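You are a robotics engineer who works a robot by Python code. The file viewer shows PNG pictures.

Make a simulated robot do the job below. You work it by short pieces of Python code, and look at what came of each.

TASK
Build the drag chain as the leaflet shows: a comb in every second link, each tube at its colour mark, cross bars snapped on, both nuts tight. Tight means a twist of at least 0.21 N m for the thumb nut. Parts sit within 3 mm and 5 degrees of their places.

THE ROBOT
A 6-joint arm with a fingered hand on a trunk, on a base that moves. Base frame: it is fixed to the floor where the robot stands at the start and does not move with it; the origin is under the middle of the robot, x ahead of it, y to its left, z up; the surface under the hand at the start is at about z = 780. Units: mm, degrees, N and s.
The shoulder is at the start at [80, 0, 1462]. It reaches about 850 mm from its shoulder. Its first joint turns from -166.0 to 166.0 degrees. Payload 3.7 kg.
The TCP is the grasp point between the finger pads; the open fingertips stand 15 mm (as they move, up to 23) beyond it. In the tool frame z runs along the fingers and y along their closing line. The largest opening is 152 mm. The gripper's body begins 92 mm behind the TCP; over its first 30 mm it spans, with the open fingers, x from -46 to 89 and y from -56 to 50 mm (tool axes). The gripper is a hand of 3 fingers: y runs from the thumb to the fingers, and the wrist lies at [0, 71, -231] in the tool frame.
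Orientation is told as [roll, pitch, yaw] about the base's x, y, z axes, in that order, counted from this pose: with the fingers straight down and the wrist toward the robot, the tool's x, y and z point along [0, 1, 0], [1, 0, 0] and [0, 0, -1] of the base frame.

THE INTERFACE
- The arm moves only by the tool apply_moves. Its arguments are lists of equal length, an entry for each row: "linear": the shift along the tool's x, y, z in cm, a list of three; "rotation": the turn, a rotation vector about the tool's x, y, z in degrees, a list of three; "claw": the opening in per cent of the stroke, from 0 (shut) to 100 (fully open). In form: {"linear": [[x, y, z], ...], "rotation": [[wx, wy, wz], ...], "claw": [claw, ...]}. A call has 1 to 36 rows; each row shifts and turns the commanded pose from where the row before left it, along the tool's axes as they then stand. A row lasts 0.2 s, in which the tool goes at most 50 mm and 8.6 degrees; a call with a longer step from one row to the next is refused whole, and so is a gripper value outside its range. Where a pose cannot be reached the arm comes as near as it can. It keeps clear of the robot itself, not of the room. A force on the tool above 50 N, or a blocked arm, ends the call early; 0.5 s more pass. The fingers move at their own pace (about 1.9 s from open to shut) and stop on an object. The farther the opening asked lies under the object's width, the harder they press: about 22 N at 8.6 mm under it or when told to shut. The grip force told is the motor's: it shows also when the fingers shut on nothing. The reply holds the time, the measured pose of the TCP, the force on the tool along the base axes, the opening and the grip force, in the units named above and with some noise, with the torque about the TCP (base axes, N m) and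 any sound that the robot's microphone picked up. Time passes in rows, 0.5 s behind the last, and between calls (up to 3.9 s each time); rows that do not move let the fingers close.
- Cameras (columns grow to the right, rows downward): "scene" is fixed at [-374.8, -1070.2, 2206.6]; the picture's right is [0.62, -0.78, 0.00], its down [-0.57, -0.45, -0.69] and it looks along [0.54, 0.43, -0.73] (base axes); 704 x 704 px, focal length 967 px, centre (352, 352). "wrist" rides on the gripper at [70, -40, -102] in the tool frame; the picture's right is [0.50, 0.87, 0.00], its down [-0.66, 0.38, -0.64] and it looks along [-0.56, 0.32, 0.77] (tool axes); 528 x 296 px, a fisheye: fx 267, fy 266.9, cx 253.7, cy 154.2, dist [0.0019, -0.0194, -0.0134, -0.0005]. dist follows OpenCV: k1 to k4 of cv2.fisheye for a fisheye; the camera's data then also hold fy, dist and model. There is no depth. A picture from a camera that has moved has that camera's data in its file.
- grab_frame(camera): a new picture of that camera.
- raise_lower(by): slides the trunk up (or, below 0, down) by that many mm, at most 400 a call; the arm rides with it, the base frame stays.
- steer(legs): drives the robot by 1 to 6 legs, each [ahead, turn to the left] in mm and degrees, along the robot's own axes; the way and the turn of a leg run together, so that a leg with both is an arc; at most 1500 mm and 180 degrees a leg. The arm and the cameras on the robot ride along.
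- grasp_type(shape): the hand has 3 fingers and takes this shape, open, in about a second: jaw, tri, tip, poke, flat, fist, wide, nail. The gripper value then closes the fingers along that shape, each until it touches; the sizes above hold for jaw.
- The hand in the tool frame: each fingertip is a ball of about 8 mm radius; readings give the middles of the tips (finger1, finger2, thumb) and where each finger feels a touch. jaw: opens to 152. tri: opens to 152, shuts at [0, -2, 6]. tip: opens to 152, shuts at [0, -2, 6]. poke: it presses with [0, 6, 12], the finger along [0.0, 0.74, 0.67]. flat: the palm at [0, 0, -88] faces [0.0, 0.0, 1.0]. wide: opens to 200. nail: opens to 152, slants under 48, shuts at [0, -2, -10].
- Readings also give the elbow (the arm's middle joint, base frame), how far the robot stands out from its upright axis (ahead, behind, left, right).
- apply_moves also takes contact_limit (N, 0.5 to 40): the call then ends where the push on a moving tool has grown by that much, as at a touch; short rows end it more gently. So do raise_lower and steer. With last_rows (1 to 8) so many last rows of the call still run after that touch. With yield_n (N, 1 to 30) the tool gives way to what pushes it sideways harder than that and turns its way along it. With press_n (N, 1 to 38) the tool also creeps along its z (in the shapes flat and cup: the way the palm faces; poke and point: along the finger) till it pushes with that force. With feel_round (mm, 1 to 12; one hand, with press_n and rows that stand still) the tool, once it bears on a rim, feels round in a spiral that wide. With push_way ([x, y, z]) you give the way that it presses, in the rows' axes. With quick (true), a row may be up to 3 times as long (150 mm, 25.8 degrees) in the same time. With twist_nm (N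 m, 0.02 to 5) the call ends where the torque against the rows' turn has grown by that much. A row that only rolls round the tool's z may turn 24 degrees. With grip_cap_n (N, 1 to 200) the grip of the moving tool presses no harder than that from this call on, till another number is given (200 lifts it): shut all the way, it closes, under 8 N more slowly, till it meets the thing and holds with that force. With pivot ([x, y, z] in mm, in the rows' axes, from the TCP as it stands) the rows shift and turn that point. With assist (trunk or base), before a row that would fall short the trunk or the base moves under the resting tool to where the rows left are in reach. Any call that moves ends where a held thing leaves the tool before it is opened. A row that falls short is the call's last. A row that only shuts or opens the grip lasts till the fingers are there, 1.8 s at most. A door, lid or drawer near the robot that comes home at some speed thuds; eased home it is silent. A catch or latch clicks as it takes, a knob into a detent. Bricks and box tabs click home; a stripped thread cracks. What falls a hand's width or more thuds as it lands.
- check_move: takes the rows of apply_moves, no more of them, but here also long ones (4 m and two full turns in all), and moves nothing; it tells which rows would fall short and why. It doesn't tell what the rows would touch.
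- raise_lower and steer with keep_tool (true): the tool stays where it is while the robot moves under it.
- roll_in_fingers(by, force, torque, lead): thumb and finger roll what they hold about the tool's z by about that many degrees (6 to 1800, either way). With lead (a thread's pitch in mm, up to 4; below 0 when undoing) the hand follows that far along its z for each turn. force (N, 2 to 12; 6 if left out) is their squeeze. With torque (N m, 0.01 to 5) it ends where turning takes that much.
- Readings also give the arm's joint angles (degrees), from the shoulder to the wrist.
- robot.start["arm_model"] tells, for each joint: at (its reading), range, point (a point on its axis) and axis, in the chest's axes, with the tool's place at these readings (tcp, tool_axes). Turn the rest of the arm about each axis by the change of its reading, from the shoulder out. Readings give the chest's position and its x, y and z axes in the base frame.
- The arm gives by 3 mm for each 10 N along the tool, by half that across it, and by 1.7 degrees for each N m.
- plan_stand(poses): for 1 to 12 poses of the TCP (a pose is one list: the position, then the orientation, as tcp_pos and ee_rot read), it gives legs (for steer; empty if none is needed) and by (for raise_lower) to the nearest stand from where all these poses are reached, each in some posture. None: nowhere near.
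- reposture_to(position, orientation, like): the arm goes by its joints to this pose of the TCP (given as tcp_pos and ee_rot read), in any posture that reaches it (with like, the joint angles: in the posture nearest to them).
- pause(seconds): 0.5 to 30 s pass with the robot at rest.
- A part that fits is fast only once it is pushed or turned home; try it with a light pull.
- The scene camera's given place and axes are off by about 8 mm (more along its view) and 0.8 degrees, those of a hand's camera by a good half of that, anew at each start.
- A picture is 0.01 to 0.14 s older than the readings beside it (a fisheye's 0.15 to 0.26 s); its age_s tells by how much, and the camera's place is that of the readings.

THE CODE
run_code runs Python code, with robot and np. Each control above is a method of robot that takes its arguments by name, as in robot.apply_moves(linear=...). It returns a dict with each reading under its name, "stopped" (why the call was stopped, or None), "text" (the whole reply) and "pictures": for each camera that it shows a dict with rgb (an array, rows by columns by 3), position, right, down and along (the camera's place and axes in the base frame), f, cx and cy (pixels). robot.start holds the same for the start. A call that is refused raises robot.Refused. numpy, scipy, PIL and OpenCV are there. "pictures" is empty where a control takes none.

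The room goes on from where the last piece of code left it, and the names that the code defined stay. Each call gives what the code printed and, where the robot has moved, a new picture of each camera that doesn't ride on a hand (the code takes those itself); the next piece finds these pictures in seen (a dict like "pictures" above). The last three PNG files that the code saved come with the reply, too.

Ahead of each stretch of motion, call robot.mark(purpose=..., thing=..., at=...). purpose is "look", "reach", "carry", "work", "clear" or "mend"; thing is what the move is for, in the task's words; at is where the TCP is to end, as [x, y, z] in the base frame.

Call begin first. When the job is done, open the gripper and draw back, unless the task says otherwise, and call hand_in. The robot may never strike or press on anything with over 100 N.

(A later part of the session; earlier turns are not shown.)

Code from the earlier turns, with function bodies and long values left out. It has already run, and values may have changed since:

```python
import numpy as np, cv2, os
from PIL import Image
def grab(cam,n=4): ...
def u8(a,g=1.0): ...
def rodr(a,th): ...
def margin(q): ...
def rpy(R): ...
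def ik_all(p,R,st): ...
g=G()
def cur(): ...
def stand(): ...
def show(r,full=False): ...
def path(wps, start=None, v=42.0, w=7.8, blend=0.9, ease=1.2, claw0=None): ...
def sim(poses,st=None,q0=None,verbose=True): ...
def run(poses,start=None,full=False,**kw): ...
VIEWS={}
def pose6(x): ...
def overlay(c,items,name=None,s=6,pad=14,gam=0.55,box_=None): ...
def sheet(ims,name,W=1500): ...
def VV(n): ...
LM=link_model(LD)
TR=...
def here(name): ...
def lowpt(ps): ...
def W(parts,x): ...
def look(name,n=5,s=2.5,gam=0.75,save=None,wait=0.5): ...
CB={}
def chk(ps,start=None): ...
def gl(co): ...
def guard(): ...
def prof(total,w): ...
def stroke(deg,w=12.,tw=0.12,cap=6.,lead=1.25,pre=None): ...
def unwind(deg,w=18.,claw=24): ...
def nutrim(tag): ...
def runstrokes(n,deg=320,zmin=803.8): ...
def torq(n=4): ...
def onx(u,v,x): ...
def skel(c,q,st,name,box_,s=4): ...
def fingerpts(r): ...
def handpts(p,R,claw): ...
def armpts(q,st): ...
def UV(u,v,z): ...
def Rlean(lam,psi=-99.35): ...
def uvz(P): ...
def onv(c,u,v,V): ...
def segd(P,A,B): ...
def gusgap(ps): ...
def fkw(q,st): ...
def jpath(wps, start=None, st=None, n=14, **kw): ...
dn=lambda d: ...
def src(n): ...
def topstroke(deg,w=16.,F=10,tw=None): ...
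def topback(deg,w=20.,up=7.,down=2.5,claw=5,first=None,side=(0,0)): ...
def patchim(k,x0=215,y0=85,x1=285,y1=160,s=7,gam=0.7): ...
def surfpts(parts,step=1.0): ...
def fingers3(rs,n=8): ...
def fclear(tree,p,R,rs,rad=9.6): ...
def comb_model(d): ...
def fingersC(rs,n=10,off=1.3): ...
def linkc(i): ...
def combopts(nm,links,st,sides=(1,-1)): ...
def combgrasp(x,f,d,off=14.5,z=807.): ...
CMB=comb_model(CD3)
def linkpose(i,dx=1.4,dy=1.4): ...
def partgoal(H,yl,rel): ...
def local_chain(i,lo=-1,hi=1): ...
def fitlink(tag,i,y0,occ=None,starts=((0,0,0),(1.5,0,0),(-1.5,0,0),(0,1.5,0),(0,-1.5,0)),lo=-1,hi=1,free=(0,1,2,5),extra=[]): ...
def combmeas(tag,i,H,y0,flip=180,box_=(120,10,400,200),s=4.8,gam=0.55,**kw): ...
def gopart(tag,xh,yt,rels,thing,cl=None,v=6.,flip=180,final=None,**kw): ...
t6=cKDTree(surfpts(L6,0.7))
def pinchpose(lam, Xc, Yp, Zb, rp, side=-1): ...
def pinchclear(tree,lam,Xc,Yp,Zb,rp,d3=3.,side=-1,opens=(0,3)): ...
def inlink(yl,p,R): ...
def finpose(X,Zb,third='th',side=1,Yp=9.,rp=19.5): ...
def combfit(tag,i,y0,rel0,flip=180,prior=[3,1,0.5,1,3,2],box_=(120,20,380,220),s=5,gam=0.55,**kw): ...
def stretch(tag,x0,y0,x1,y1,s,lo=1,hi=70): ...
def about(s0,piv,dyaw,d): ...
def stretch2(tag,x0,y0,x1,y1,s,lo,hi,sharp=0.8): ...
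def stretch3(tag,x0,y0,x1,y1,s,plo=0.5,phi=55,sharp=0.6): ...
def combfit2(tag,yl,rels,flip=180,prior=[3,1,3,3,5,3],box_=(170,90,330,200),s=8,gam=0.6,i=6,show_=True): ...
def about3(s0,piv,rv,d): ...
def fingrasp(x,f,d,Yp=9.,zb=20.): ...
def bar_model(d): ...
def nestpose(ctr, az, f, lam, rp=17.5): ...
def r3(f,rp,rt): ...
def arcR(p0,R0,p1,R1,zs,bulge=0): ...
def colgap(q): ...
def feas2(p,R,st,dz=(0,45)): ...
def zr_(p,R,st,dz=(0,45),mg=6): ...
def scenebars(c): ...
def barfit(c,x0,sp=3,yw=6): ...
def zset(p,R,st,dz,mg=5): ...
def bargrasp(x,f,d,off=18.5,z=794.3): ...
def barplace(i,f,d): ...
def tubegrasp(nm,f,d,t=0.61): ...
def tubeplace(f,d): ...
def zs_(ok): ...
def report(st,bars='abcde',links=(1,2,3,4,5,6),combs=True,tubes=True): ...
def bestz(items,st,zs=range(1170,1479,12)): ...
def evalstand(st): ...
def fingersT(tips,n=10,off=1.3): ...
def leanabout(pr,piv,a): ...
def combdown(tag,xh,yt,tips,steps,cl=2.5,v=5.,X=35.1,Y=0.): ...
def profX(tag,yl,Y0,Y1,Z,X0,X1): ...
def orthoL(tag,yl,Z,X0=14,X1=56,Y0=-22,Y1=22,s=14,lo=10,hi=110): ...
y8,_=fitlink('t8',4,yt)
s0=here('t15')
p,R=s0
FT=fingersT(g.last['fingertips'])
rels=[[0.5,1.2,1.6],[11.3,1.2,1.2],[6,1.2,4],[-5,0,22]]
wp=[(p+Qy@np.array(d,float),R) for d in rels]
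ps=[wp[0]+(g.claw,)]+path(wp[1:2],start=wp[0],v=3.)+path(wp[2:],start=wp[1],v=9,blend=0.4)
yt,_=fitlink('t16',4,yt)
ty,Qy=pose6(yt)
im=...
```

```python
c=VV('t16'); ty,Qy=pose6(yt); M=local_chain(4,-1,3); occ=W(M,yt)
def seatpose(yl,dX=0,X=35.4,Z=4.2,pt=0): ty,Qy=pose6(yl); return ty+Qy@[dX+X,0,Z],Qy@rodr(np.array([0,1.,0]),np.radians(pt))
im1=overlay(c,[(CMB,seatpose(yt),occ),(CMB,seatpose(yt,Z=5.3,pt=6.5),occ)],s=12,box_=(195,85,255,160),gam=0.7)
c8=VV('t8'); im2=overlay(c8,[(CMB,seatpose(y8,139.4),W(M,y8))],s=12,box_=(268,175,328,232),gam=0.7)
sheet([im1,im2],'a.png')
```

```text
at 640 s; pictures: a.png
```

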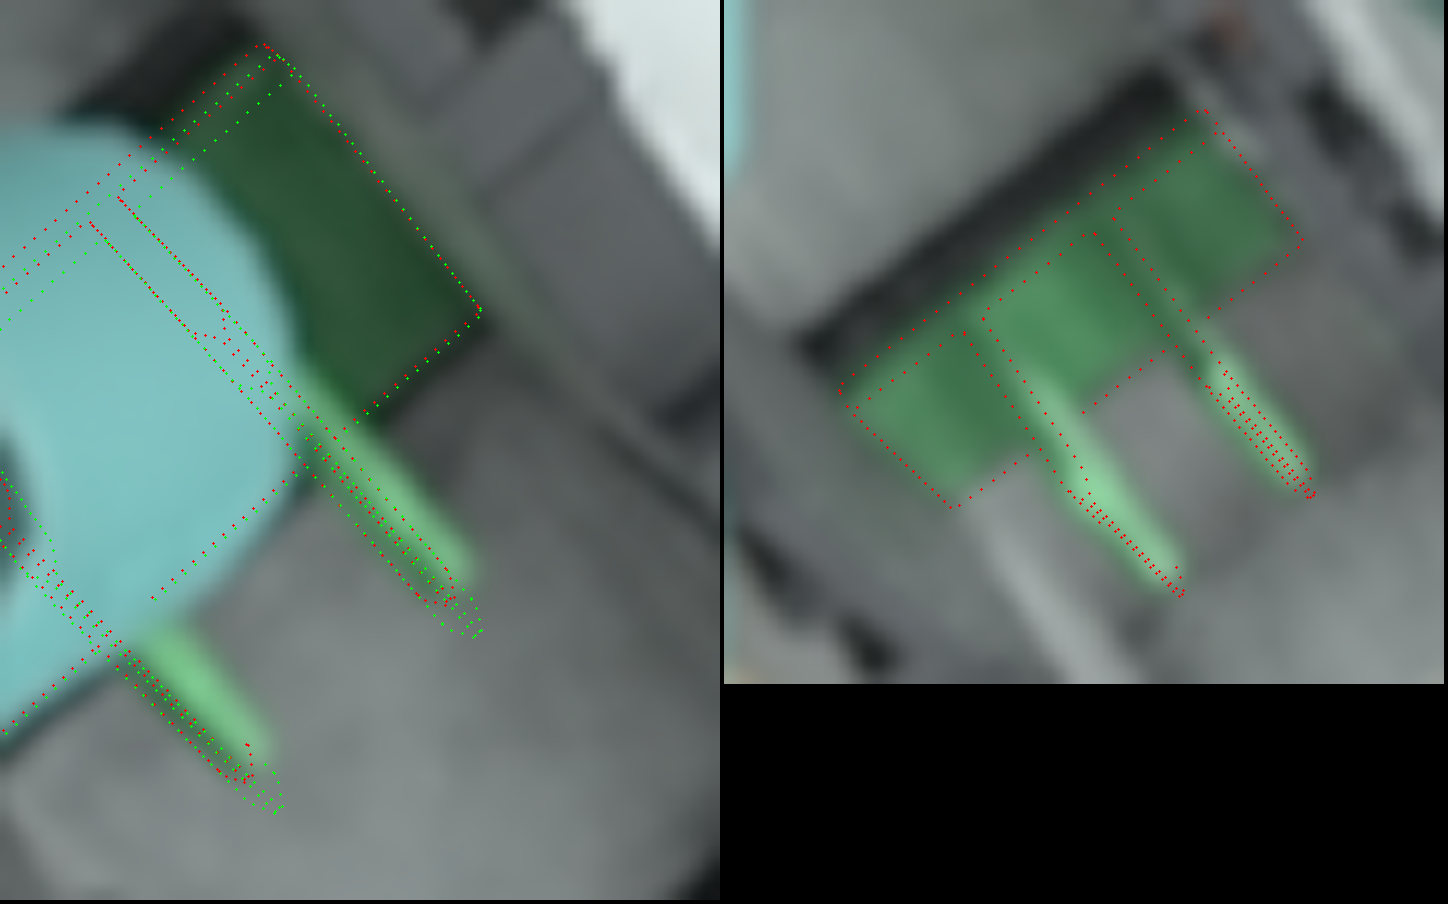

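```python
guard()
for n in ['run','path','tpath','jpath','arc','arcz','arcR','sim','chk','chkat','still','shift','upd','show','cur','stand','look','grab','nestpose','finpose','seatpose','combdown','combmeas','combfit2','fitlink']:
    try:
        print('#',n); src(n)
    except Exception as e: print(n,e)
```

```text
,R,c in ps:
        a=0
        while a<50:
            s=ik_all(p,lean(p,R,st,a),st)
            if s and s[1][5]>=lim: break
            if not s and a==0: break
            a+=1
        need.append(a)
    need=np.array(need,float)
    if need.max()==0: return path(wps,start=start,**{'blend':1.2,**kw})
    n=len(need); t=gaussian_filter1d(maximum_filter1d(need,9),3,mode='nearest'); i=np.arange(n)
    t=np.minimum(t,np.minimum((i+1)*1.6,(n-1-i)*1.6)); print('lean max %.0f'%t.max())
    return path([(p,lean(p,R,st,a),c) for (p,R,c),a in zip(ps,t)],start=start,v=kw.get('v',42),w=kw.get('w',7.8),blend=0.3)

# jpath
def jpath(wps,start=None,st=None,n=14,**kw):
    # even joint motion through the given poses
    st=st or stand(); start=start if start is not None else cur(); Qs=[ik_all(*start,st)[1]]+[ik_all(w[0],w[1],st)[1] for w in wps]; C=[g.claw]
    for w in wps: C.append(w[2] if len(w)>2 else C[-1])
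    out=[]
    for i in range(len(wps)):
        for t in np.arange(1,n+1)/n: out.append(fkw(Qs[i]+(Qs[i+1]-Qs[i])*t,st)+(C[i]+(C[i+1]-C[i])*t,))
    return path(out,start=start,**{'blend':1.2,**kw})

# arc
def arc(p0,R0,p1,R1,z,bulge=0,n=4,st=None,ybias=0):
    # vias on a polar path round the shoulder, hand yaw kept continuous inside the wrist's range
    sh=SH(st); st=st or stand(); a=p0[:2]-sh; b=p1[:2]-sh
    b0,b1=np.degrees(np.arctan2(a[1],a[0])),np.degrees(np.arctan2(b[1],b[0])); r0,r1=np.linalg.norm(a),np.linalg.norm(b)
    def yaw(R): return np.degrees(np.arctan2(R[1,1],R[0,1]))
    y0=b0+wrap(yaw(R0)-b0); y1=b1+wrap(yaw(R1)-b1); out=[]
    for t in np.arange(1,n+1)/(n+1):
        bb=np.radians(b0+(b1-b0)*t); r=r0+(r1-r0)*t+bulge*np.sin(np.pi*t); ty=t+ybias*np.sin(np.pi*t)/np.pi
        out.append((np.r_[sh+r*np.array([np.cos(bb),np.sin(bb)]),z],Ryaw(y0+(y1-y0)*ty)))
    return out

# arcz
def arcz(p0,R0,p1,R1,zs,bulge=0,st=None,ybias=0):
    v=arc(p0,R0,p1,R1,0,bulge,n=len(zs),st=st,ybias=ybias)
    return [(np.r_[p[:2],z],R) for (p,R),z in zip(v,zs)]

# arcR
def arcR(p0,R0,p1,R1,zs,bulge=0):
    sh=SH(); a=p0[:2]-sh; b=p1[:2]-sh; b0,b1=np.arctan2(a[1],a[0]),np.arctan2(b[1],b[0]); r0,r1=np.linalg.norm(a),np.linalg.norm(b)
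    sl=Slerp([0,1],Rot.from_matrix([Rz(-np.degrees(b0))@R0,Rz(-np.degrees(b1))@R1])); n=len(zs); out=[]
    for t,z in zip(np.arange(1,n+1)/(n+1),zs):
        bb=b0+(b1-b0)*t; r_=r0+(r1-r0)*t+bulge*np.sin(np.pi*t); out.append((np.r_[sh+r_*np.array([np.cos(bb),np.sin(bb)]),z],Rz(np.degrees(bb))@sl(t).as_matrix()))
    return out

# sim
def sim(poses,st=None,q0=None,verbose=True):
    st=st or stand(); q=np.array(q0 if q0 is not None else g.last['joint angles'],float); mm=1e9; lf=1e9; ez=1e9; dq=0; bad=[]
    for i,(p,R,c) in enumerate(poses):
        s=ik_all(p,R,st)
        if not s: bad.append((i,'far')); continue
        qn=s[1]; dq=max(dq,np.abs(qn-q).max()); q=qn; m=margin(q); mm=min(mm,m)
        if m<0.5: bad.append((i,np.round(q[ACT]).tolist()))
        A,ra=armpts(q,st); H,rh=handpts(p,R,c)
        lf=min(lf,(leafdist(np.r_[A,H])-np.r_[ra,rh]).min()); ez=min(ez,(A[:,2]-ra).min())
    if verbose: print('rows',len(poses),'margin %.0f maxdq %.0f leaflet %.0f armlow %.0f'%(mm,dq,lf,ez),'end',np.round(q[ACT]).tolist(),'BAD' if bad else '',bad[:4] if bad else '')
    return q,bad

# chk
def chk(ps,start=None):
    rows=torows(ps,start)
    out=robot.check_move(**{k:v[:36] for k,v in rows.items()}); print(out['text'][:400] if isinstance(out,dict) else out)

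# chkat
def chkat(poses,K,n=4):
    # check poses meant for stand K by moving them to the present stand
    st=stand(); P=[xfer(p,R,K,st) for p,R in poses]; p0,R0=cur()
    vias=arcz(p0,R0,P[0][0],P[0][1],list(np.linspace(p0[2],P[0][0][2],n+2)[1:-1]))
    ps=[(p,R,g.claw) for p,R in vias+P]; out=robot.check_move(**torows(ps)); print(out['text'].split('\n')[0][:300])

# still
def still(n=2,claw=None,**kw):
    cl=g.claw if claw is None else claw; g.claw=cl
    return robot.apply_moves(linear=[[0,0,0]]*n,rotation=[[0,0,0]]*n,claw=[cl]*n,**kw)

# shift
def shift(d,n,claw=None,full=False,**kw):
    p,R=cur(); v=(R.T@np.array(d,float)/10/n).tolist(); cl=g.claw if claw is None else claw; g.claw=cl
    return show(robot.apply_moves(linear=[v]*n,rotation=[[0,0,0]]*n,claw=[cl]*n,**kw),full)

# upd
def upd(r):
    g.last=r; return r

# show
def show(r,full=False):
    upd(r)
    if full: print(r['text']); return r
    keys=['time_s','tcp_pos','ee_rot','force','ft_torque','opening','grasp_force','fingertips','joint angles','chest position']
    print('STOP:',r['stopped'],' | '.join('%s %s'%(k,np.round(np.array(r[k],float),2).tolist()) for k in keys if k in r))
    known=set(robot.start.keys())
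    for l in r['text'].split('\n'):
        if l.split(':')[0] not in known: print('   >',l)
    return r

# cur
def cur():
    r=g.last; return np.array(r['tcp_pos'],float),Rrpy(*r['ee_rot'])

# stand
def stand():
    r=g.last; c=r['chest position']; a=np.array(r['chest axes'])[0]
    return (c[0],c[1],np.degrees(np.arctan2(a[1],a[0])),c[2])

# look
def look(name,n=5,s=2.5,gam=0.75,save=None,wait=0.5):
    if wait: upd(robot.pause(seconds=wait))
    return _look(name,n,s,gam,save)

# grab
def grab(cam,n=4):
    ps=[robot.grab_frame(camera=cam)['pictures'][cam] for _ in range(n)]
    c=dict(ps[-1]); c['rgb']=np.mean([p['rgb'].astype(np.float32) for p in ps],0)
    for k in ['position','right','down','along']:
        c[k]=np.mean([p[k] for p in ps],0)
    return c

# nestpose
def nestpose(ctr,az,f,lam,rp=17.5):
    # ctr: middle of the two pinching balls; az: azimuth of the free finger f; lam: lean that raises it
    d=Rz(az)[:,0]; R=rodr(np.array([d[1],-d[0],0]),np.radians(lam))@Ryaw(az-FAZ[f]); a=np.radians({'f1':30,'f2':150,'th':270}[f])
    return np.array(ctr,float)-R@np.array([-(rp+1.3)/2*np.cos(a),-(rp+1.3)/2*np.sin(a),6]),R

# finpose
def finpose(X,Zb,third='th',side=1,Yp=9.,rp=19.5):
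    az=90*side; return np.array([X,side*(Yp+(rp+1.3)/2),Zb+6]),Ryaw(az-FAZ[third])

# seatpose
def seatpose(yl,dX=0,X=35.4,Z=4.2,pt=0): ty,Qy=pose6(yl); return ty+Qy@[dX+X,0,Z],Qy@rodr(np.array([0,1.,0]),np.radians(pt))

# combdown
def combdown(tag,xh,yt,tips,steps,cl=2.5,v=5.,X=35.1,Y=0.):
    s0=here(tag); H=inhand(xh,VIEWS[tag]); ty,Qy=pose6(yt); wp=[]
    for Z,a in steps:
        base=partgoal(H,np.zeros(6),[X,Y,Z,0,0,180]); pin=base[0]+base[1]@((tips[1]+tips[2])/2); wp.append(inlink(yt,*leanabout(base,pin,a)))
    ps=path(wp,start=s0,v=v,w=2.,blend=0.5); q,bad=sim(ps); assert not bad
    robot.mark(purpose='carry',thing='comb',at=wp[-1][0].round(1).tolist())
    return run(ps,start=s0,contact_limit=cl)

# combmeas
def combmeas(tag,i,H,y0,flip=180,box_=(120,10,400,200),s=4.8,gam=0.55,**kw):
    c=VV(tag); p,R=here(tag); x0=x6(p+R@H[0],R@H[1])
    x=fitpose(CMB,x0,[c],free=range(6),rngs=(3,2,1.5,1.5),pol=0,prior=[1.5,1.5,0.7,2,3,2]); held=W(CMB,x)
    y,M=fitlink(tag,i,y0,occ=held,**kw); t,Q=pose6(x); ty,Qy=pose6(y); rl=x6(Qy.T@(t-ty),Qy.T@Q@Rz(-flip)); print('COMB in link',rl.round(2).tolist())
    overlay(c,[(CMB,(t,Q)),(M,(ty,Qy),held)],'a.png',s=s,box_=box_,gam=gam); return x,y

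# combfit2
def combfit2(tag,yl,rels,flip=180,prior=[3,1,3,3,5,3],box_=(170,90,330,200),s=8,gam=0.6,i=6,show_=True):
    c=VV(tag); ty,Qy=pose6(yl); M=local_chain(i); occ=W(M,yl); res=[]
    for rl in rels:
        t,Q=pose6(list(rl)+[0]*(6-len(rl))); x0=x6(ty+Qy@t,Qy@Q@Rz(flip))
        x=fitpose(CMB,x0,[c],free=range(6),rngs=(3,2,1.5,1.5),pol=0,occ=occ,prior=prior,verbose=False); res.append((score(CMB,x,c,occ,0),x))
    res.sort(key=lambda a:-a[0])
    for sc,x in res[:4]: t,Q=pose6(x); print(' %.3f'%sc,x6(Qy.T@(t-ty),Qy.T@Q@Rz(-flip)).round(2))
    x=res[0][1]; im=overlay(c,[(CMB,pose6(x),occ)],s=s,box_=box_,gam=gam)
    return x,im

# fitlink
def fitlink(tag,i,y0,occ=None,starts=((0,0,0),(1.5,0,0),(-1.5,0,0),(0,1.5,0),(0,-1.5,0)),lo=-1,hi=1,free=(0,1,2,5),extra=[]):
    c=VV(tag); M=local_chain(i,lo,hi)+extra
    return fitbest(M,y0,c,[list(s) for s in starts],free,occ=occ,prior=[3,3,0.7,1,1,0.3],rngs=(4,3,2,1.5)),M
at 640 s; pictures: none, as the robot has not moved
```

```python
VIEWS['Sc']=grab('scene',5); c=VIEWS['Sc']
Image.fromarray(u8(cv2.resize(c['rgb'].astype(np.float32),None,fx=2,fy=2,interpolation=cv2.INTER_CUBIC),0.9)).save('a.png')
c=VV('t16'); Image.fromarray(u8(cv2.resize(c['rgb'].astype(np.float32),None,fx=2.6,fy=2.6,interpolation=cv2.INTER_CUBIC),0.7)).save('b.png')
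import os; print(os.getcwd())
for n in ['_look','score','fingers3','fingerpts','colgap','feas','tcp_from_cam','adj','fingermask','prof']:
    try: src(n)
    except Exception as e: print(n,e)
```

```text
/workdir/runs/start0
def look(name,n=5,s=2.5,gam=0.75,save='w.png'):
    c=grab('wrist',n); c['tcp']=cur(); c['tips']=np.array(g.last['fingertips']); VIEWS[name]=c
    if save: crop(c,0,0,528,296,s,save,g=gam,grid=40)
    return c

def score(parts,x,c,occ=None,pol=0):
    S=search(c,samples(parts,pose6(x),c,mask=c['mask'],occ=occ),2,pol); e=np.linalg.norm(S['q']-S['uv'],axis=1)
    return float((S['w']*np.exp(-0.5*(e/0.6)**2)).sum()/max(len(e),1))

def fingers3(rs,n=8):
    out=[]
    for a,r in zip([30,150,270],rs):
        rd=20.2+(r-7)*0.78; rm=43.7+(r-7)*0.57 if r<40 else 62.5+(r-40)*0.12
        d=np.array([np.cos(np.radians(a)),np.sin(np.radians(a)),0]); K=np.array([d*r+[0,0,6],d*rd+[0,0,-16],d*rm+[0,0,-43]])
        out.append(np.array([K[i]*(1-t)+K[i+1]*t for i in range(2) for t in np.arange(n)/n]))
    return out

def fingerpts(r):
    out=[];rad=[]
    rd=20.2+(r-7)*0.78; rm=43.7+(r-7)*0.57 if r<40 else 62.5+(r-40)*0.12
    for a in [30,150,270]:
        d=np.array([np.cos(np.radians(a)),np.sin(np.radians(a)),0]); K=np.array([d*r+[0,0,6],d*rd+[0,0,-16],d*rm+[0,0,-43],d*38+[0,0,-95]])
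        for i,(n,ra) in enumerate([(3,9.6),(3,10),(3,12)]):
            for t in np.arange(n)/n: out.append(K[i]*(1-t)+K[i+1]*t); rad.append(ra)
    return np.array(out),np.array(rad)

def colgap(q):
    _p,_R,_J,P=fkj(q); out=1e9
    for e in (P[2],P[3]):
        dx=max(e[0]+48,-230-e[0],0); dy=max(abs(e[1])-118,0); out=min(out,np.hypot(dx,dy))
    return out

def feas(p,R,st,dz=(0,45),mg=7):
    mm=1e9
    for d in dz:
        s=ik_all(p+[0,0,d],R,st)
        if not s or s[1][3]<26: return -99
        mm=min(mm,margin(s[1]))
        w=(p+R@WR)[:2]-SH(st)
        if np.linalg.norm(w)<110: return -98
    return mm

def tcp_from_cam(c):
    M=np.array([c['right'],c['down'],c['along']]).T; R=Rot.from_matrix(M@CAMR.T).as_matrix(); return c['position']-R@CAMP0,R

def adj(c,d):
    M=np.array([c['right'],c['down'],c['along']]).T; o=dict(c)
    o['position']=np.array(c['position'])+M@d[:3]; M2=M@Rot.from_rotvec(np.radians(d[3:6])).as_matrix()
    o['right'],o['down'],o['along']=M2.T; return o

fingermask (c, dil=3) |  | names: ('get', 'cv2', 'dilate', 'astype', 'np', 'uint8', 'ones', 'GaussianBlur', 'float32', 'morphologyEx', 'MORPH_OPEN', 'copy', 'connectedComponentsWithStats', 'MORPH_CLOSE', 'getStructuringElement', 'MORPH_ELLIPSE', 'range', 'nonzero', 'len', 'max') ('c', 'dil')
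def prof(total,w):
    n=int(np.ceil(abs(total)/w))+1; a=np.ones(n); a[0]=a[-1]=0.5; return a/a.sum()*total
at 640 s; pictures: a.png, b.png
```

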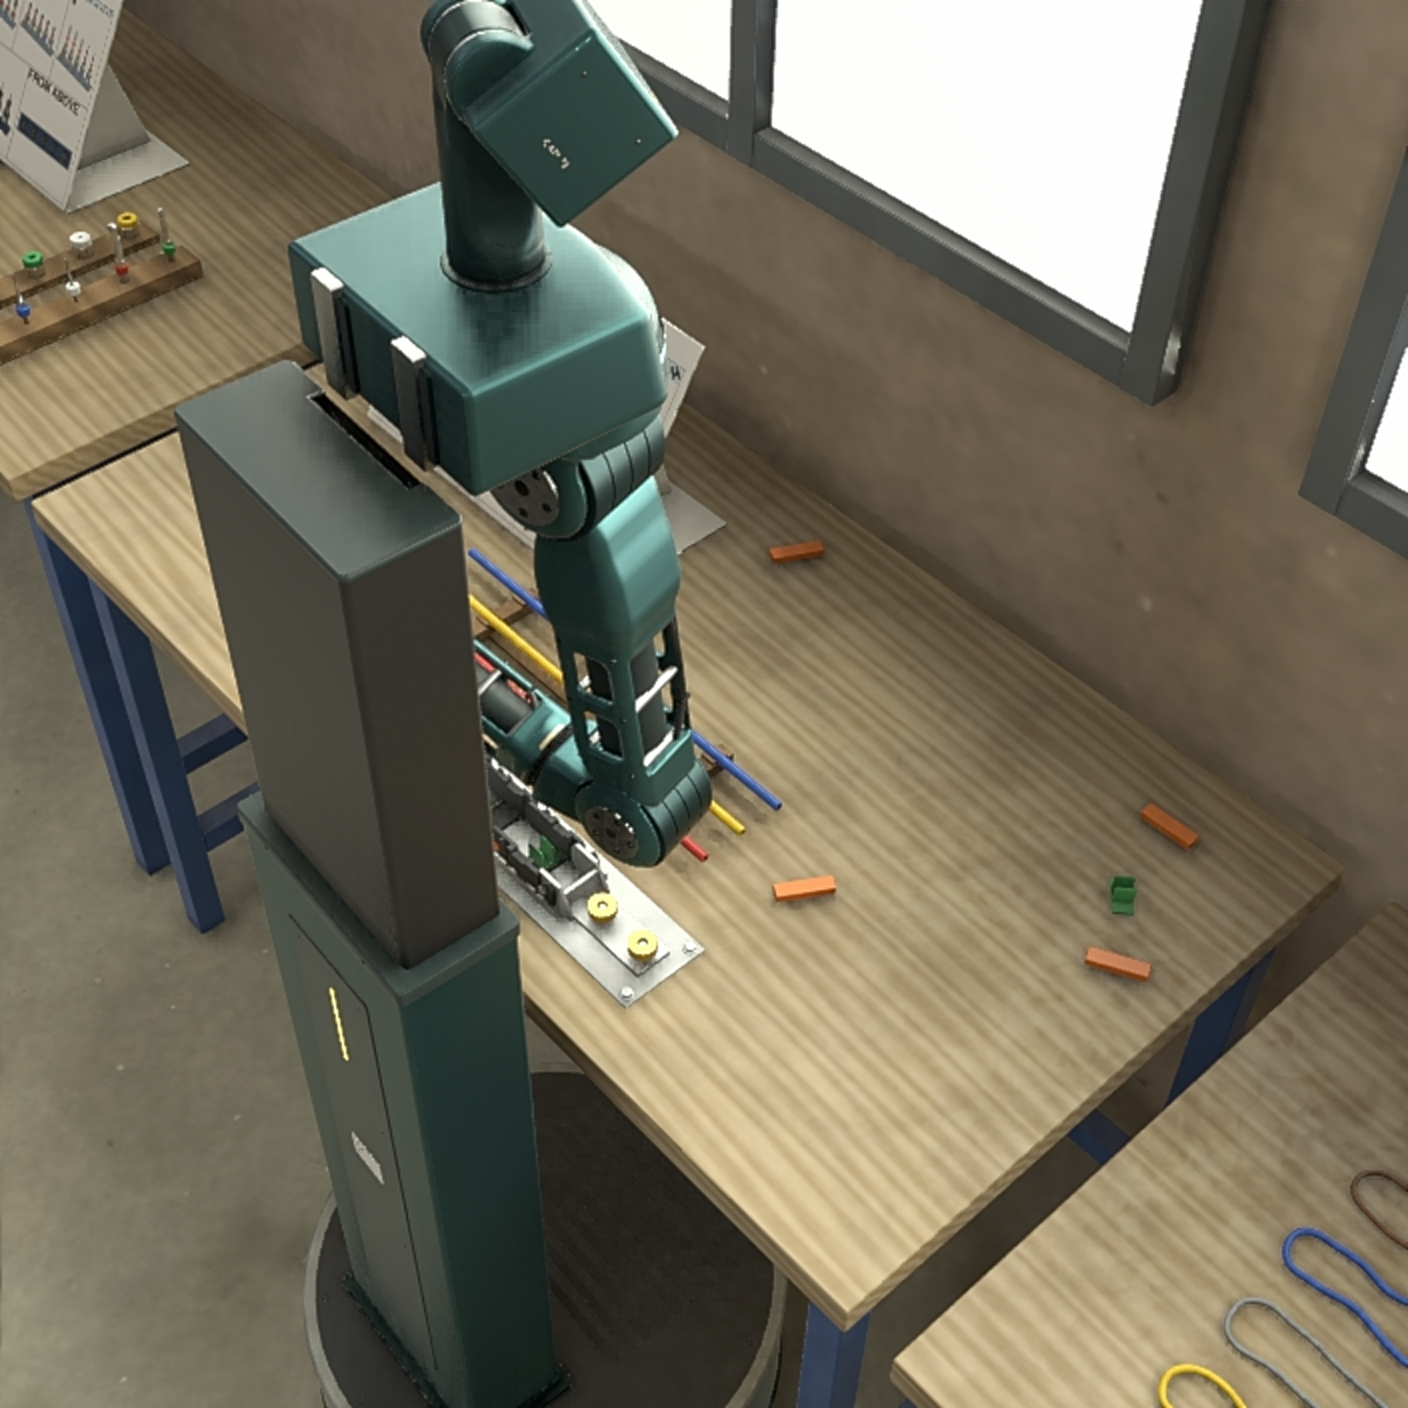

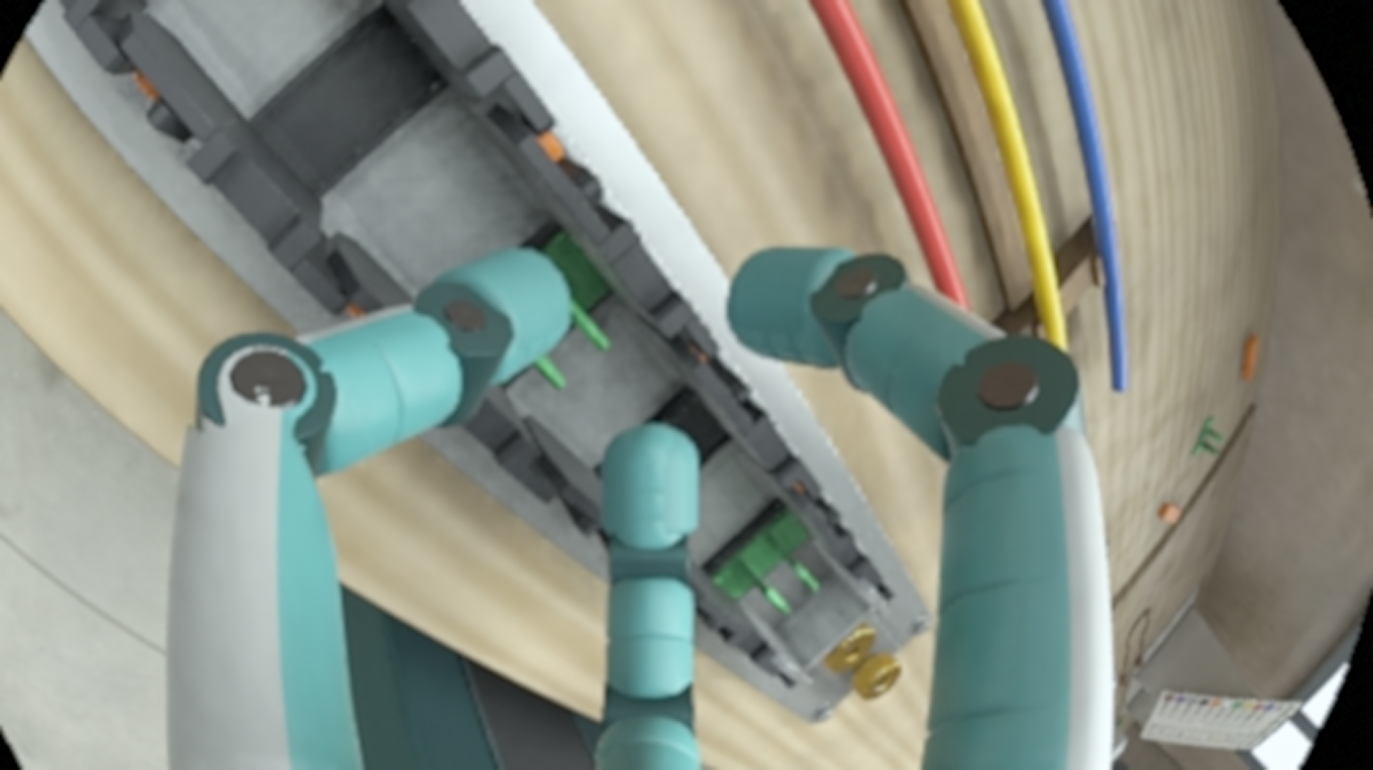

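```python
for k in ['s1','s2','s3','s4','s5','s6','s7','s8','s9','s10','s11','s12','s13','s14','s15','s16','t3','t4','t5','t6','t7','t8','t9','t10','t11','t11b','t12','t13','t14','t15','t16']:
    c=VIEWS[k]; p,R=c['tcp']; t=c.get('tips'); 
    print(k,p.round(1),np.round(rpy(R),1),np.hypot(t[:,0],t[:,1]).round(1),t[:,2].round(1))
print([ (v.min(0),v.max(0)) for v in CMB])
print([ (v.min(0).round(1).tolist(),v.max(0).round(1).tolist()) for v in LM])
ims=[patchim(k,190,80,310,180,3,0.6) for k in ['t5','t6','t7','t8','t9','t10','t11','t11b','t12','t13','t14','t15']]
sheet(ims,'a.png')
```

```text
s1 [ 370.7 -496.2  847. ] [  0.    0.  168.8] [35.6 34.4 35. ] [5.6 6.  5.8]
s2 [ 369.9 -494.4  807. ] [  0.1  -0.2 169.5] [21.1 21.  22.7] [4.4 4.1 4.9]
s3 [ 369.9 -494.4  806.9] [  0.1  -0.2 169.5] [10.9 16.9 14.7] [4.2 4.1 5.5]
s4 [ 445.8 -262.1  853.9] [  -5.3    2.8 -159.6] [11.9 16.9 14.7] [4.2 4.1 5.5]
s5 [ 444.7 -258.6  849.6] [  -3.9    1.9 -158.6] [11.  16.9 14.7] [5.5 4.1 5.5]
s6 [ 443.1 -259.6  831.6] [  -3.4    2.1 -158.6] [13.3 16.9 14.7] [4.8 4.1 5.5]
s7 [ 443.1 -259.6  831.7] [  -3.4    2.1 -158.6] [19.8 19.7 20.4] [6.2 4.9 5. ]
s8 [ 466.1 -234.2  835.5] [  0.1   0.3 170.5] [24.5 24.1 24.8] [5.8 5.4 6. ]
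s9 [ 466.8 -235.7  807. ] [ -0.2  -0.1 170.5] [24.5 24.1 24.8] [5.8 5.4 6. ]
s10 [ 466.8 -235.7  807.1] [ -0.2  -0.1 170.5] [19.  20.7 19.1] [7.1 6.6 6.2]
s11 [ 465.7 -234.7  815.3] [ -0.2  -0.1 170.5] [19.6 19.9 19.1] [6.  5.6 6.2]
s12 [ 462.2 -258.1  812.5] [ -0.4  -0.1 168.8] [19.6 18.7 19.1] [6.  6.1 6.2]
s13 [ 461.7 -259.5  808.1] [ -0.4  -0.1 167. ] [19.6 19.5 19.1] [6.  6.7 6.2]
s14 [ 463.3 -259.2  807.5] [  5.6   0.5 167. ] [19.6 18.1 19.1] [6.  6.6 6.2]
s15 [ 441.8 -253.5  834.5] [ -0.2  -0.1 170.4] [7.1 6.2 7.2] [4.1 4.4 4.2]
s16 [ 440.9 -254.6  828. ] [ -0.2   0.  170.4] [10.5  9.9  9.6] [6.3 6.1 6.1]
t3 [ 569.6 -513.8  839.9] [  0.2   0.  143.3] [26.7 26.2 26.4] [5.5 4.8 6. ]
t4 [ 566.5 -511.6  804.1] [ -0.2   0.  143.4] [17.2 17.4 17.4] [6.7 6.9 5.7]
t5 [ 563.8 -543.9  840.7] [  24.7  -13.7 -175.3] [26.1 24.6 25. ] [6.6 6.8 5.1]
t6 [ 560.5 -541.7  811.1] [  24.7  -13.7 -175.3] [ 7.8 15.  16.6] [3.7 6.2 6.2]
t7 [ 661.8 -316.3  862.8] [  24.6  -13.5 -135.1] [ 8.7 15.  16.6] [4.4 6.7 6.2]
t8 [ 472.6 -116.7  853.9] [ 15.5 -14.3 -73.8] [13.3 15.7 16.8] [5.  6.9 6.6]
t9 [ 471.1 -118.6  825.2] [ 22.1 -16.4 -74.5] [ 8.4 13.4 17.3] [2.6 7.1 5.8]
t10 [ 471.  -118.7  825. ] [ 22.1 -16.4 -74.4] [ 8.4 13.4 16.6] [2.6 7.1 6.4]
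t11 [ 470.  -118.9  823. ] [ 22.1 -16.4 -74.4] [10.5 14.6 16.9] [5.4 7.1 7.3]
t11b [ 470.  -118.9  823. ] [ 22.1 -16.4 -74.4] [10.5 14.6 16.9] [5.4 7.1 7.3]
t12 [ 472.5 -114.7  822.1] [ 22.1 -16.4 -74.5] [ 9.9 14.  16.9] [4.2 7.4 7.3]
t13 [ 473.  -116.4  848.5] [ 22.2 -16.3 -74.5] [25.8 25.6 27. ] [6.4 6.3 6.4]
t14 [ 470.  -124.2  849.2] [ 22.2 -16.3 -74.5] [25.8 26.3 27. ] [6.4 6.5 6.4]
t15 [ 469.8 -124.7  826.2] [ 21.8 -16.4 -74.4] [25.8 24.1 27. ] [6.4 5.1 6.4]
t16 [ 472.7 -120.4  845.2] [ 22.3 -16.1 -74.6] [25.8 26.2 27. ] [6.4 5.6 6.4]
[(array([-10. , -19.4,   0. ]), array([10. , 19.4,  3.1])), (array([-10. ,   5.8,   3.1]), array([10. ,  7.8, 25. ])), (array([-10. ,  -7.8,   3.1]), array([10. , -5.8, 25. ]))]
[([-14.6, 20.0, 0.0], [20.3, 23.8, 35.5]), ([20.3, 20.0, 0.0], [26.1, 28.8, 35.5]), ([26.1, 20.0, 0.0], [43.7, 28.8, 30.6]), ([43.7, 20.0, 0.0], [50.0, 28.8, 35.5]), ([-5.1, 23.8, 12.8], [5.1, 28.1, 23.1]), ([50.0, 24.7, 0.0], [64.2, 28.8, 35.5]), ([64.2, 24.7, 0.0], [75.6, 28.8, 12.2]), ([75.6, 24.7, 0.0], [85.7, 28.8, 35.5]), ([-14.6, -23.8, 0.0], [20.3, -20.0, 35.5]), ([20.3, -28.8, 0.0], [26.1, -20.0, 35.5]), ([26.1, -28.8, 0.0], [43.7, -20.0, 30.6]), ([43.7, -28.8, 0.0], [50.0, -20.0, 35.5]), ([-5.1, -28.1, 12.8], [5.1, -23.8, 23.1]), ([50.0, -28.8, 0.0], [64.2, -24.7, 35.5]), ([64.2, -28.8, 0.0], [75.6, -24.7, 12.2]), ([75.6, -28.8, 0.0], [85.7, -24.7, 35.5]), ([22.0, -20.0, 0.0], [48.5, 20.0, 4.2])]
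at 640 s; pictures: a.png
```

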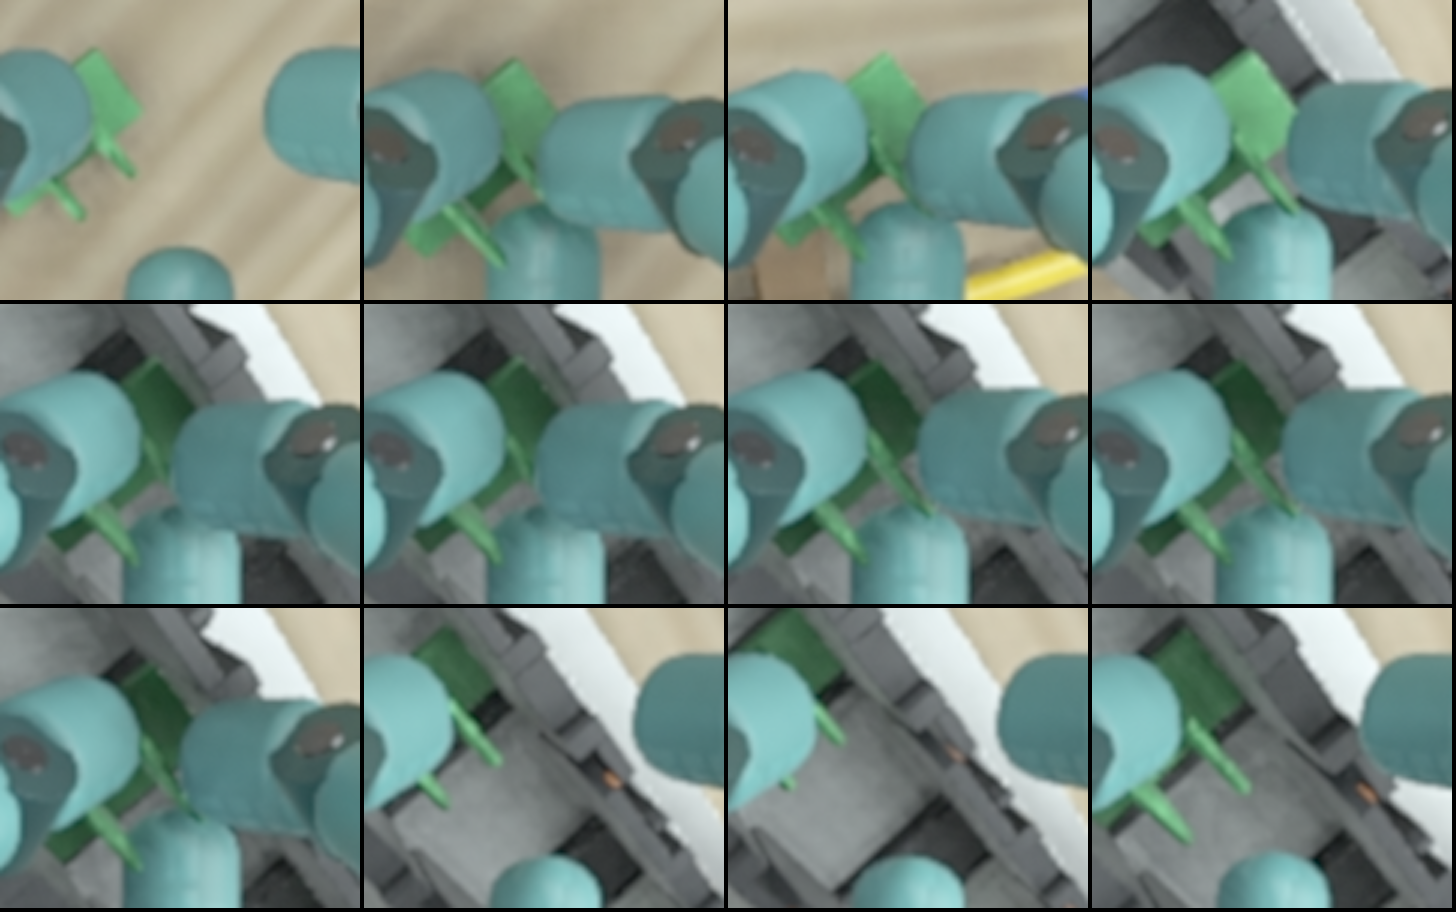

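```python
for k in ['t8','t9','t10','t11','t12','t13','t14','t15','t16']:
    print(k)
    y,M=fitlink(k,4,linkpose(4,0.5,0.3)+[0,0,-1,0,0,0],starts=((0,0,0),(1.5,0,0),(-1.5,0,0)))
    ty,Qy=pose6(y); p,R=here(k); T=(p+VIEWS[k]['tips']@R.T-ty)@Qy
    print('   link',y[:3].round(1),'tcp',((p-ty)@Qy).round(1),'tips',T.round(1).tolist(),'mid',((T[1]+T[2])/2).round(1))
```

```text
t8
  score 0.427 [0.28, 0.61, 0.09, 0.0, 0.0, -0.11]
  score 0.427 [0.27, 0.61, 0.1, 0.0, 0.0, -0.11]
  score 0.427 [0.27, 0.61, 0.1, 0.0, 0.0, -0.11]
   link [473.3 -84.5 781.6] tcp [33.1  5.1 71.5] tips [[33.8, 19.2, 71.4], [47.4, -0.2, 63.6], [19.2, -0.1, 61.1]] mid [33.3 -0.1 62.4]
t9
  score 0.357 [0.02, 0.49, 0.05, 0.0, 0.0, 0.22]
  score 0.356 [0.02, 0.49, 0.05, 0.0, 0.0, 0.22]
  score 0.356 [0.01, 0.49, 0.05, 0.0, 0.0, 0.22]
   link [473.2 -84.2 781.6] tcp [34.4  3.2 41.8] tips [[34.7, 11.9, 43.3], [46.3, -0.3, 33.1], [20.0, -1.5, 31.6]] mid [33.1 -0.9 32.3]
t10
  score 0.351 [-0.03, 0.43, 0.2, 0.0, 0.0, 0.1]
  score 0.351 [-0.03, 0.43, 0.2, 0.0, 0.0, 0.09]
  score 0.351 [-0.03, 0.43, 0.21, 0.0, 0.0, 0.1]
   link [473.2 -84.2 781.7] tcp [34.5  3.3 41.6] tips [[34.8, 12.0, 43.1], [46.4, -0.2, 32.8], [20.7, -0.9, 31.0]] mid [33.6 -0.5 31.9]
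t11
  score 0.380 [0.09, 0.53, 1.47, 0.0, 0.0, -0.43]
  score 0.380 [0.09, 0.53, 1.47, 0.0, 0.0, -0.43]
  score 0.380 [0.09, 0.53, 1.47, 0.0, 0.0, -0.43]
   link [473.3 -84.3 783. ] tcp [33.4  4.2 40.8] tips [[34.3, 16.0, 40.8], [46.5, 0.4, 32.0], [19.6, -0.1, 29.3]] mid [33.1  0.2 30.7]
t12
  score 0.389 [0.55, 0.32, 1.53, 0.0, 0.0, -0.33]
  score 0.389 [0.55, 0.32, 1.53, 0.0, 0.0, -0.33]
  score 0.388 [0.56, 0.32, 1.53, 0.0, 0.0, -0.32]
   link [473.  -84.7 783. ] tcp [31.1  4.  39.6] tips [[32.0, 14.7, 40.4], [43.9, 0.8, 30.7], [17.4, -0.2, 28.1]] mid [30.6  0.3 29.4]
t13
  score 0.381 [-0.11, 0.05, 0.64, 0.0, 0.0, -0.31]
  score 0.381 [-0.12, 0.05, 0.64, 0.0, 0.0, -0.31]
  score 0.381 [-0.12, 0.04, 0.64, 0.0, 0.0, -0.31]
   link [472.8 -84.  782.1] tcp [31.7  6.1 65.7] tips [[32.3, 31.9, 71.8], [53.9, -3.7, 55.5], [8.3, -1.4, 52.8]] mid [31.1 -2.6 54.2]
t14
  score 0.378 [-0.88, -0.93, 0.06, 0.0, 0.0, -0.37]
  score 0.378 [-0.91, -0.93, 0.07, 0.0, 0.0, -0.35]
  score 0.378 [-0.9, -0.93, 0.05, 0.0, 0.0, -0.36]
   link [472.  -83.1 781.6] tcp [40.1  6.4 66.8] tips [[40.7, 32.3, 72.8], [62.7, -3.9, 56.1], [16.7, -1.1, 53.8]] mid [39.7 -2.5 54.9]
t15
  score 0.366 [0.81, -0.59, 0.13, 0.0, 0.0, -0.28]
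  score 0.366 [0.81, -0.59, 0.13, 0.0, 0.0, -0.28]
  score 0.366 [0.8, -0.59, 0.13, 0.0, 0.0, -0.28]
   link [472.  -84.8 781.6] tcp [41.   6.7 43.5] tips [[41.5, 32.6, 49.4], [61.7, -3.3, 34.6], [17.7, -0.9, 30.4]] mid [39.7 -2.1 32.5]
t16
  score 0.402 [-0.66, -0.75, 0.07, 0.0, 0.0, -0.39]
  score 0.402 [-0.67, -0.75, 0.08, 0.0, 0.0, -0.39]
  score 0.402 [-0.65, -0.75, 0.07, 0.0, 0.0, -0.39]
   link [472.1 -83.4 781.6] tcp [35.5  7.9 63.8] tips [[36.1, 33.8, 69.8], [58.3, -2.2, 54.2], [12.1, 0.4, 50.8]] mid [35.2 -0.9 52.5]
at 640 s; pictures: none, as the robot has not moved
```

```python
ims=[]
for k in ['t13','t14','t16']:
    y,M=fitlink(k,4,linkpose(4,0.5,0.3)+[0,0,-1,0,0,0],starts=((0,0,0),))
    x,im=combfit2(k,y,[(30,0,5.2,0,5,0),(32,0,5.2,0,5,0),(28,0,6,0,0,0),(35,0,4.2)],i=4,box_=(170,70,290,170),s=4); ims.append(im)
sheet(ims,'a.png')
# the comb in hand
for k in ['t6','t7','t8','t9','t11','t12']:
    p,R=here(k); t=VIEWS[k]['tips']; print(k,((t[1]+t[2])/2).round(1))
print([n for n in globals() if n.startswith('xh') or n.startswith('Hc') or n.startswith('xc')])
```

```text
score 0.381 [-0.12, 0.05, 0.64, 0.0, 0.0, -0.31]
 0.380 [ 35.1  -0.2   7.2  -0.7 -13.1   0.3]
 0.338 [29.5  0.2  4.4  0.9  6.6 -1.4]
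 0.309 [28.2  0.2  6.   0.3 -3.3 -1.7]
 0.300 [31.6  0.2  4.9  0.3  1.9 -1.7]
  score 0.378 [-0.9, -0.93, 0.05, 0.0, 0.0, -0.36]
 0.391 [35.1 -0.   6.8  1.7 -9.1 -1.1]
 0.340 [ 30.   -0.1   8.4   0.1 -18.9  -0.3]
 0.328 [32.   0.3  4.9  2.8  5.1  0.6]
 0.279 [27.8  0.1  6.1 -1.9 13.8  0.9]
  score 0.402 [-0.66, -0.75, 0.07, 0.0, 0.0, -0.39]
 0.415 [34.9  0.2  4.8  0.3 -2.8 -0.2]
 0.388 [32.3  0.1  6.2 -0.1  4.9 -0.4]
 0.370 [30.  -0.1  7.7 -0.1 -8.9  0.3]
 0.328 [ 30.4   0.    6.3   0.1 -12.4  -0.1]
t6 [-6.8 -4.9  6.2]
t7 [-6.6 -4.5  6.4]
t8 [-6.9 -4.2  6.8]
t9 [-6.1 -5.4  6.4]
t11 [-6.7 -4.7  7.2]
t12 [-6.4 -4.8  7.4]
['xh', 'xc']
at 640 s; pictures: a.png
```

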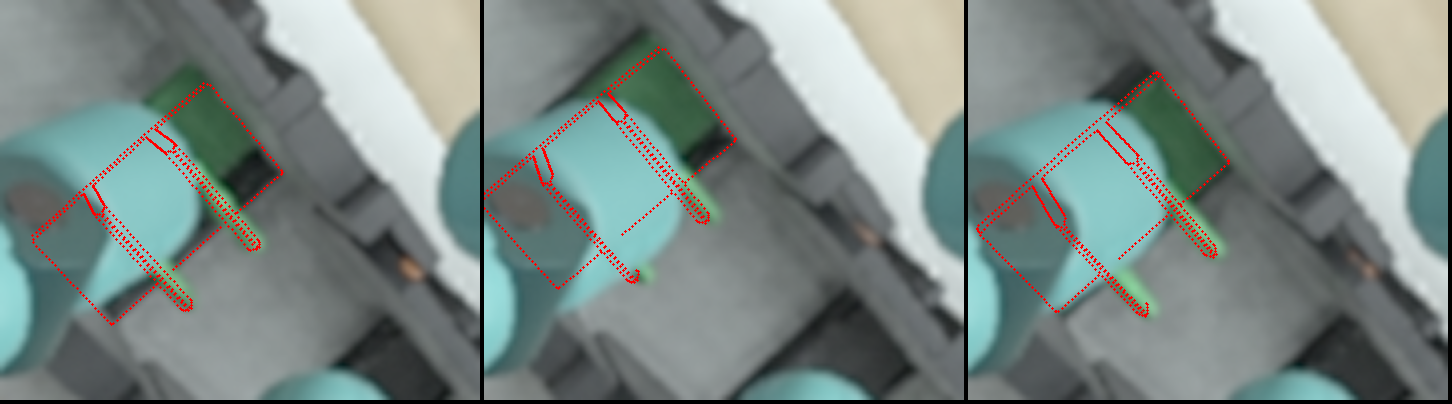

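```python
from scipy.spatial import cKDTree
def clr_link(p,R,rs):
    out=[]
    for F in fingersC(rs):
        P=p+F@R.T; d=t6.query(P)[0]-9.3; d[3:]-=1.5; out.append(d.min())
    return np.array(out)
for r1 in (9,12,15):
    L=[]
    for lam in (18,20,22,24,26,28,30):
        for Z in np.arange(36,20,-0.25):
            p,R=nestpose([35.2,0,Z],90,'f1',lam,15.7); cl=clr_link(p,R,[r1,15.7,15.7])
            if cl.min()<0: break
        L.append('%d:%.1f(%d)'%(lam,Z,cl.argmin()))
    print(r1,L)
# check against t11,t12
for k in ['t11','t12']:
    ty,Qy=pose6(linkpose(4,0.5,0.3)+[0,0,-0.5,0,0,0]); p,R=here(k); t=VIEWS[k]['tips']; print(k,clr_link(Qy.T@(p-ty),Qy.T@R,np.hypot(t[:,0],t[:,1])).round(1))
st=stand()
for lam in (24,26,28):
    pg=nestpose(np.r_[CB['f'][:2],801.5],CB['f'][5]-90,'f1',lam,15.7); pl=nestpose(linkc(2)+[0,0,28],TR[5]+90,'f1',lam,15.7)
    print(lam,[(zc,round(feas2(*pg,st[:3]+(zc,),dz=(0,32))),round(feas2(*pl,st[:3]+(zc,),dz=(0,42)))) for zc in range(1202,1400,20)])
```

```text
9 ['18:33.8(0)', '20:33.0(0)', '22:32.2(0)', '24:31.8(0)', '26:31.0(0)', '28:30.2(0)', '30:30.2(2)']
12 ['18:33.0(0)', '20:32.2(0)', '22:31.5(0)', '24:31.0(0)', '26:30.2(0)', '28:29.5(0)', '30:30.2(2)']
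15 ['18:32.0(0)', '20:31.2(0)', '22:30.5(0)', '24:29.8(0)', '26:29.0(0)', '28:29.2(2)', '30:30.2(2)']
t11 [1.3 2.9 1.5]
t12 [-0.7  1.9  0.5]
24 [(1202, 11, 3), (1222, 11, 7), (1242, 10, 11), (1262, 9, 16), (1282, 8, 20), (1302, 7, 24), (1322, 6, 24), (1342, 5, 24), (1362, 3, 23), (1382, 2, 23)]
26 [(1202, 12, 3), (1222, 11, 7), (1242, 10, 12), (1262, 9, 16), (1282, 8, 20), (1302, 7, 24), (1322, 5, 23), (1342, 4, 23), (1362, 2, 22), (1382, 0, 21)]
28 [(1202, 12, 3), (1222, 11, 8), (1242, 10, 12), (1262, 8, 16), (1282, 7, 21), (1302, 6, 23), (1322, 4, 22), (1342, 3, 22), (1362, 1, 21), (1382, -2, 20)]
at 640 s; pictures: none, as the robot has not moved
```

```python
st=stand(); s0=cur(); DZ=95
pre=nestpose(np.r_[CB['f'][:2],801.5+30],CB['f'][5]-90,'f1',28,15.7); print(pre[0].round(1),np.round(rpy(pre[1]),1))
goal=(pre[0]+[0,0,DZ],pre[1])
v=arcR(s0[0],s0[1],goal[0],goal[1],[895,915,925,932],bulge=20)
ps=path([(s0[0]+[2,-2,22],s0[1],23)]+[(p,R,23) for p,R in v]+[goal+(23,)],start=s0,blend=1.2); q,bad=sim(ps); print(lowpt(ps[3:]),min(colgap(ik_all(p,R,st)[1]) for p,R,c in ps)); chk(ps)
print([p.round().tolist() for p,R,c in ps])
```

```text
[ 753.1 -704.6  840.8] [ 24.7 -13.6 149.2]
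rows 22 margin 10 maxdq 8 leaflet 90 armlow 956 end [23.0, 31.0, 81.0, -17.0, -83.0, 162.0]  
868.114186498815 120.36582320242888
every row is in reach
fingertips at the last pose, as now bent (base frame): [[730.0, -718.0, 947.0], [747.0, -680.0, 928.0], [771.0, -719.0, 929.0]]
[[482.0, -121.0, 855.0], [507.0, -121.0, 873.0], [542.0, -120.0, 882.0], [578.0, -121.0, 890.0], [615.0, -129.0, 897.0], [651.0, -147.0, 903.0], [687.0, -167.0, 908.0], [720.0, -191.0, 913.0], [748.0, -221.0, 917.0], [770.0, -256.0, 920.0], [792.0, -292.0, 922.0], [810.0, -329.0, 924.0], [820.0, -368.0, 926.0], [823.0, -410.0, 928.0], [826.0, -452.0, 929.0], [827.0, -493.0, 931.0], [821.0, -534.0, 932.0], [808.0, -573.0, 933.0], [792.0, -612.0, 934.0], [776.0, -650.0, 935.0], [760.0, -688.0, 935.0], [753.0, -705.0, 936.0]]
at 640 s; pictures: scene
```

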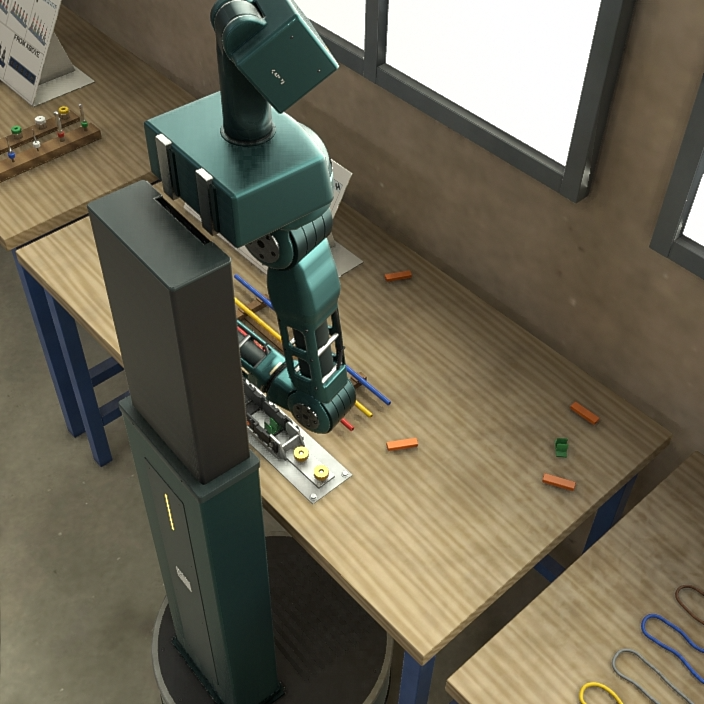

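```python
best=None
for b in (-70,-50,-30,0):
    v=arcR(s0[0],s0[1],goal[0],goal[1],[890,912,924,932],bulge=b)
    ps=path([(s0[0]+[2,-2,22],s0[1],23)]+[(p,R,23) for p,R in v]+[goal+(23,)],start=s0,blend=1.2); q,bad=sim(ps)
    mg=min(margin(ik_all(p,R,st)[1]) for p,R,c in ps); cg=min(colgap(ik_all(p,R,st)[1]) for p,R,c in ps); print(b,mg,cg)
    if best is None and not bad and mg>7 and cg>70: best=ps
ps=best; chk(ps)
robot.mark(purpose='reach',thing='comb',at=[753,-705,811])
r=run(ps,start=s0)
assert not r['stopped']
show(robot.raise_lower(by=-DZ))
c=look('u1')
```

```text
rows 22 margin 10 maxdq 8 leaflet 161 armlow 956 end [23.0, 31.0, 81.0, -17.0, -83.0, 162.0]  
-70 9.868822349350381 119.53078026200035
rows 22 margin 10 maxdq 7 leaflet 145 armlow 956 end [23.0, 31.0, 81.0, -17.0, -83.0, 162.0]  
-50 9.868822349350978 120.6205751198143
rows 22 margin 10 maxdq 7 leaflet 130 armlow 956 end [23.0, 31.0, 81.0, -17.0, -83.0, 162.0]  
-30 9.868822349350552 120.5497861548073
rows 22 margin 10 maxdq 8 leaflet 106 armlow 956 end [23.0, 31.0, 81.0, -17.0, -83.0, 162.0]  
0 9.868822349351603 120.44952160165937
every row is in reach
fingertips at the last pose, as now bent (base frame): [[730.0, -718.0, 947.0], [747.0, -681.0, 928.0], [771.0, -719.0, 929.0]]
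STOP: None time_s 645.0 | tcp_pos [753.8, -705.7, 939.9] | ee_rot [25.2, -13.6, 149.1] | force [-0.1, -0.1, -0.1] | ft_torque [0.03, -0.02, 0.01] | opening 36.5 | grasp_force 0.2 | fingertips [[22.4, 12.8, 6.4], [-22.7, 13.0, 5.6], [0.8, -27.0, 6.4]] | joint angles [22.4, 31.4, 0.0, 81.9, -17.4, -83.4, 162.0] | chest position [327.2, -331.8, 1360.9]
   > joints allow a turn about the tool's z of: [10.0, -90.0]
STOP: None time_s 646.7 | tcp_pos [754.5, -705.6, 845.8] | ee_rot [25.2, -13.5, 149.1] | force [-0.7, 1.0, 0.1] | ft_torque [-0.03, -0.02, -0.01] | opening 36.5 | grasp_force 0.1 | fingertips [[22.4, 12.8, 6.4], [-22.7, 13.0, 5.6], [0.8, -27.0, 6.4]] | joint angles [22.3, 31.4, 0.0, 82.0, -17.4, -83.3, 162.0] | chest position [327.4, -332.2, 1266.2]
at 647 s; pictures: scene
```

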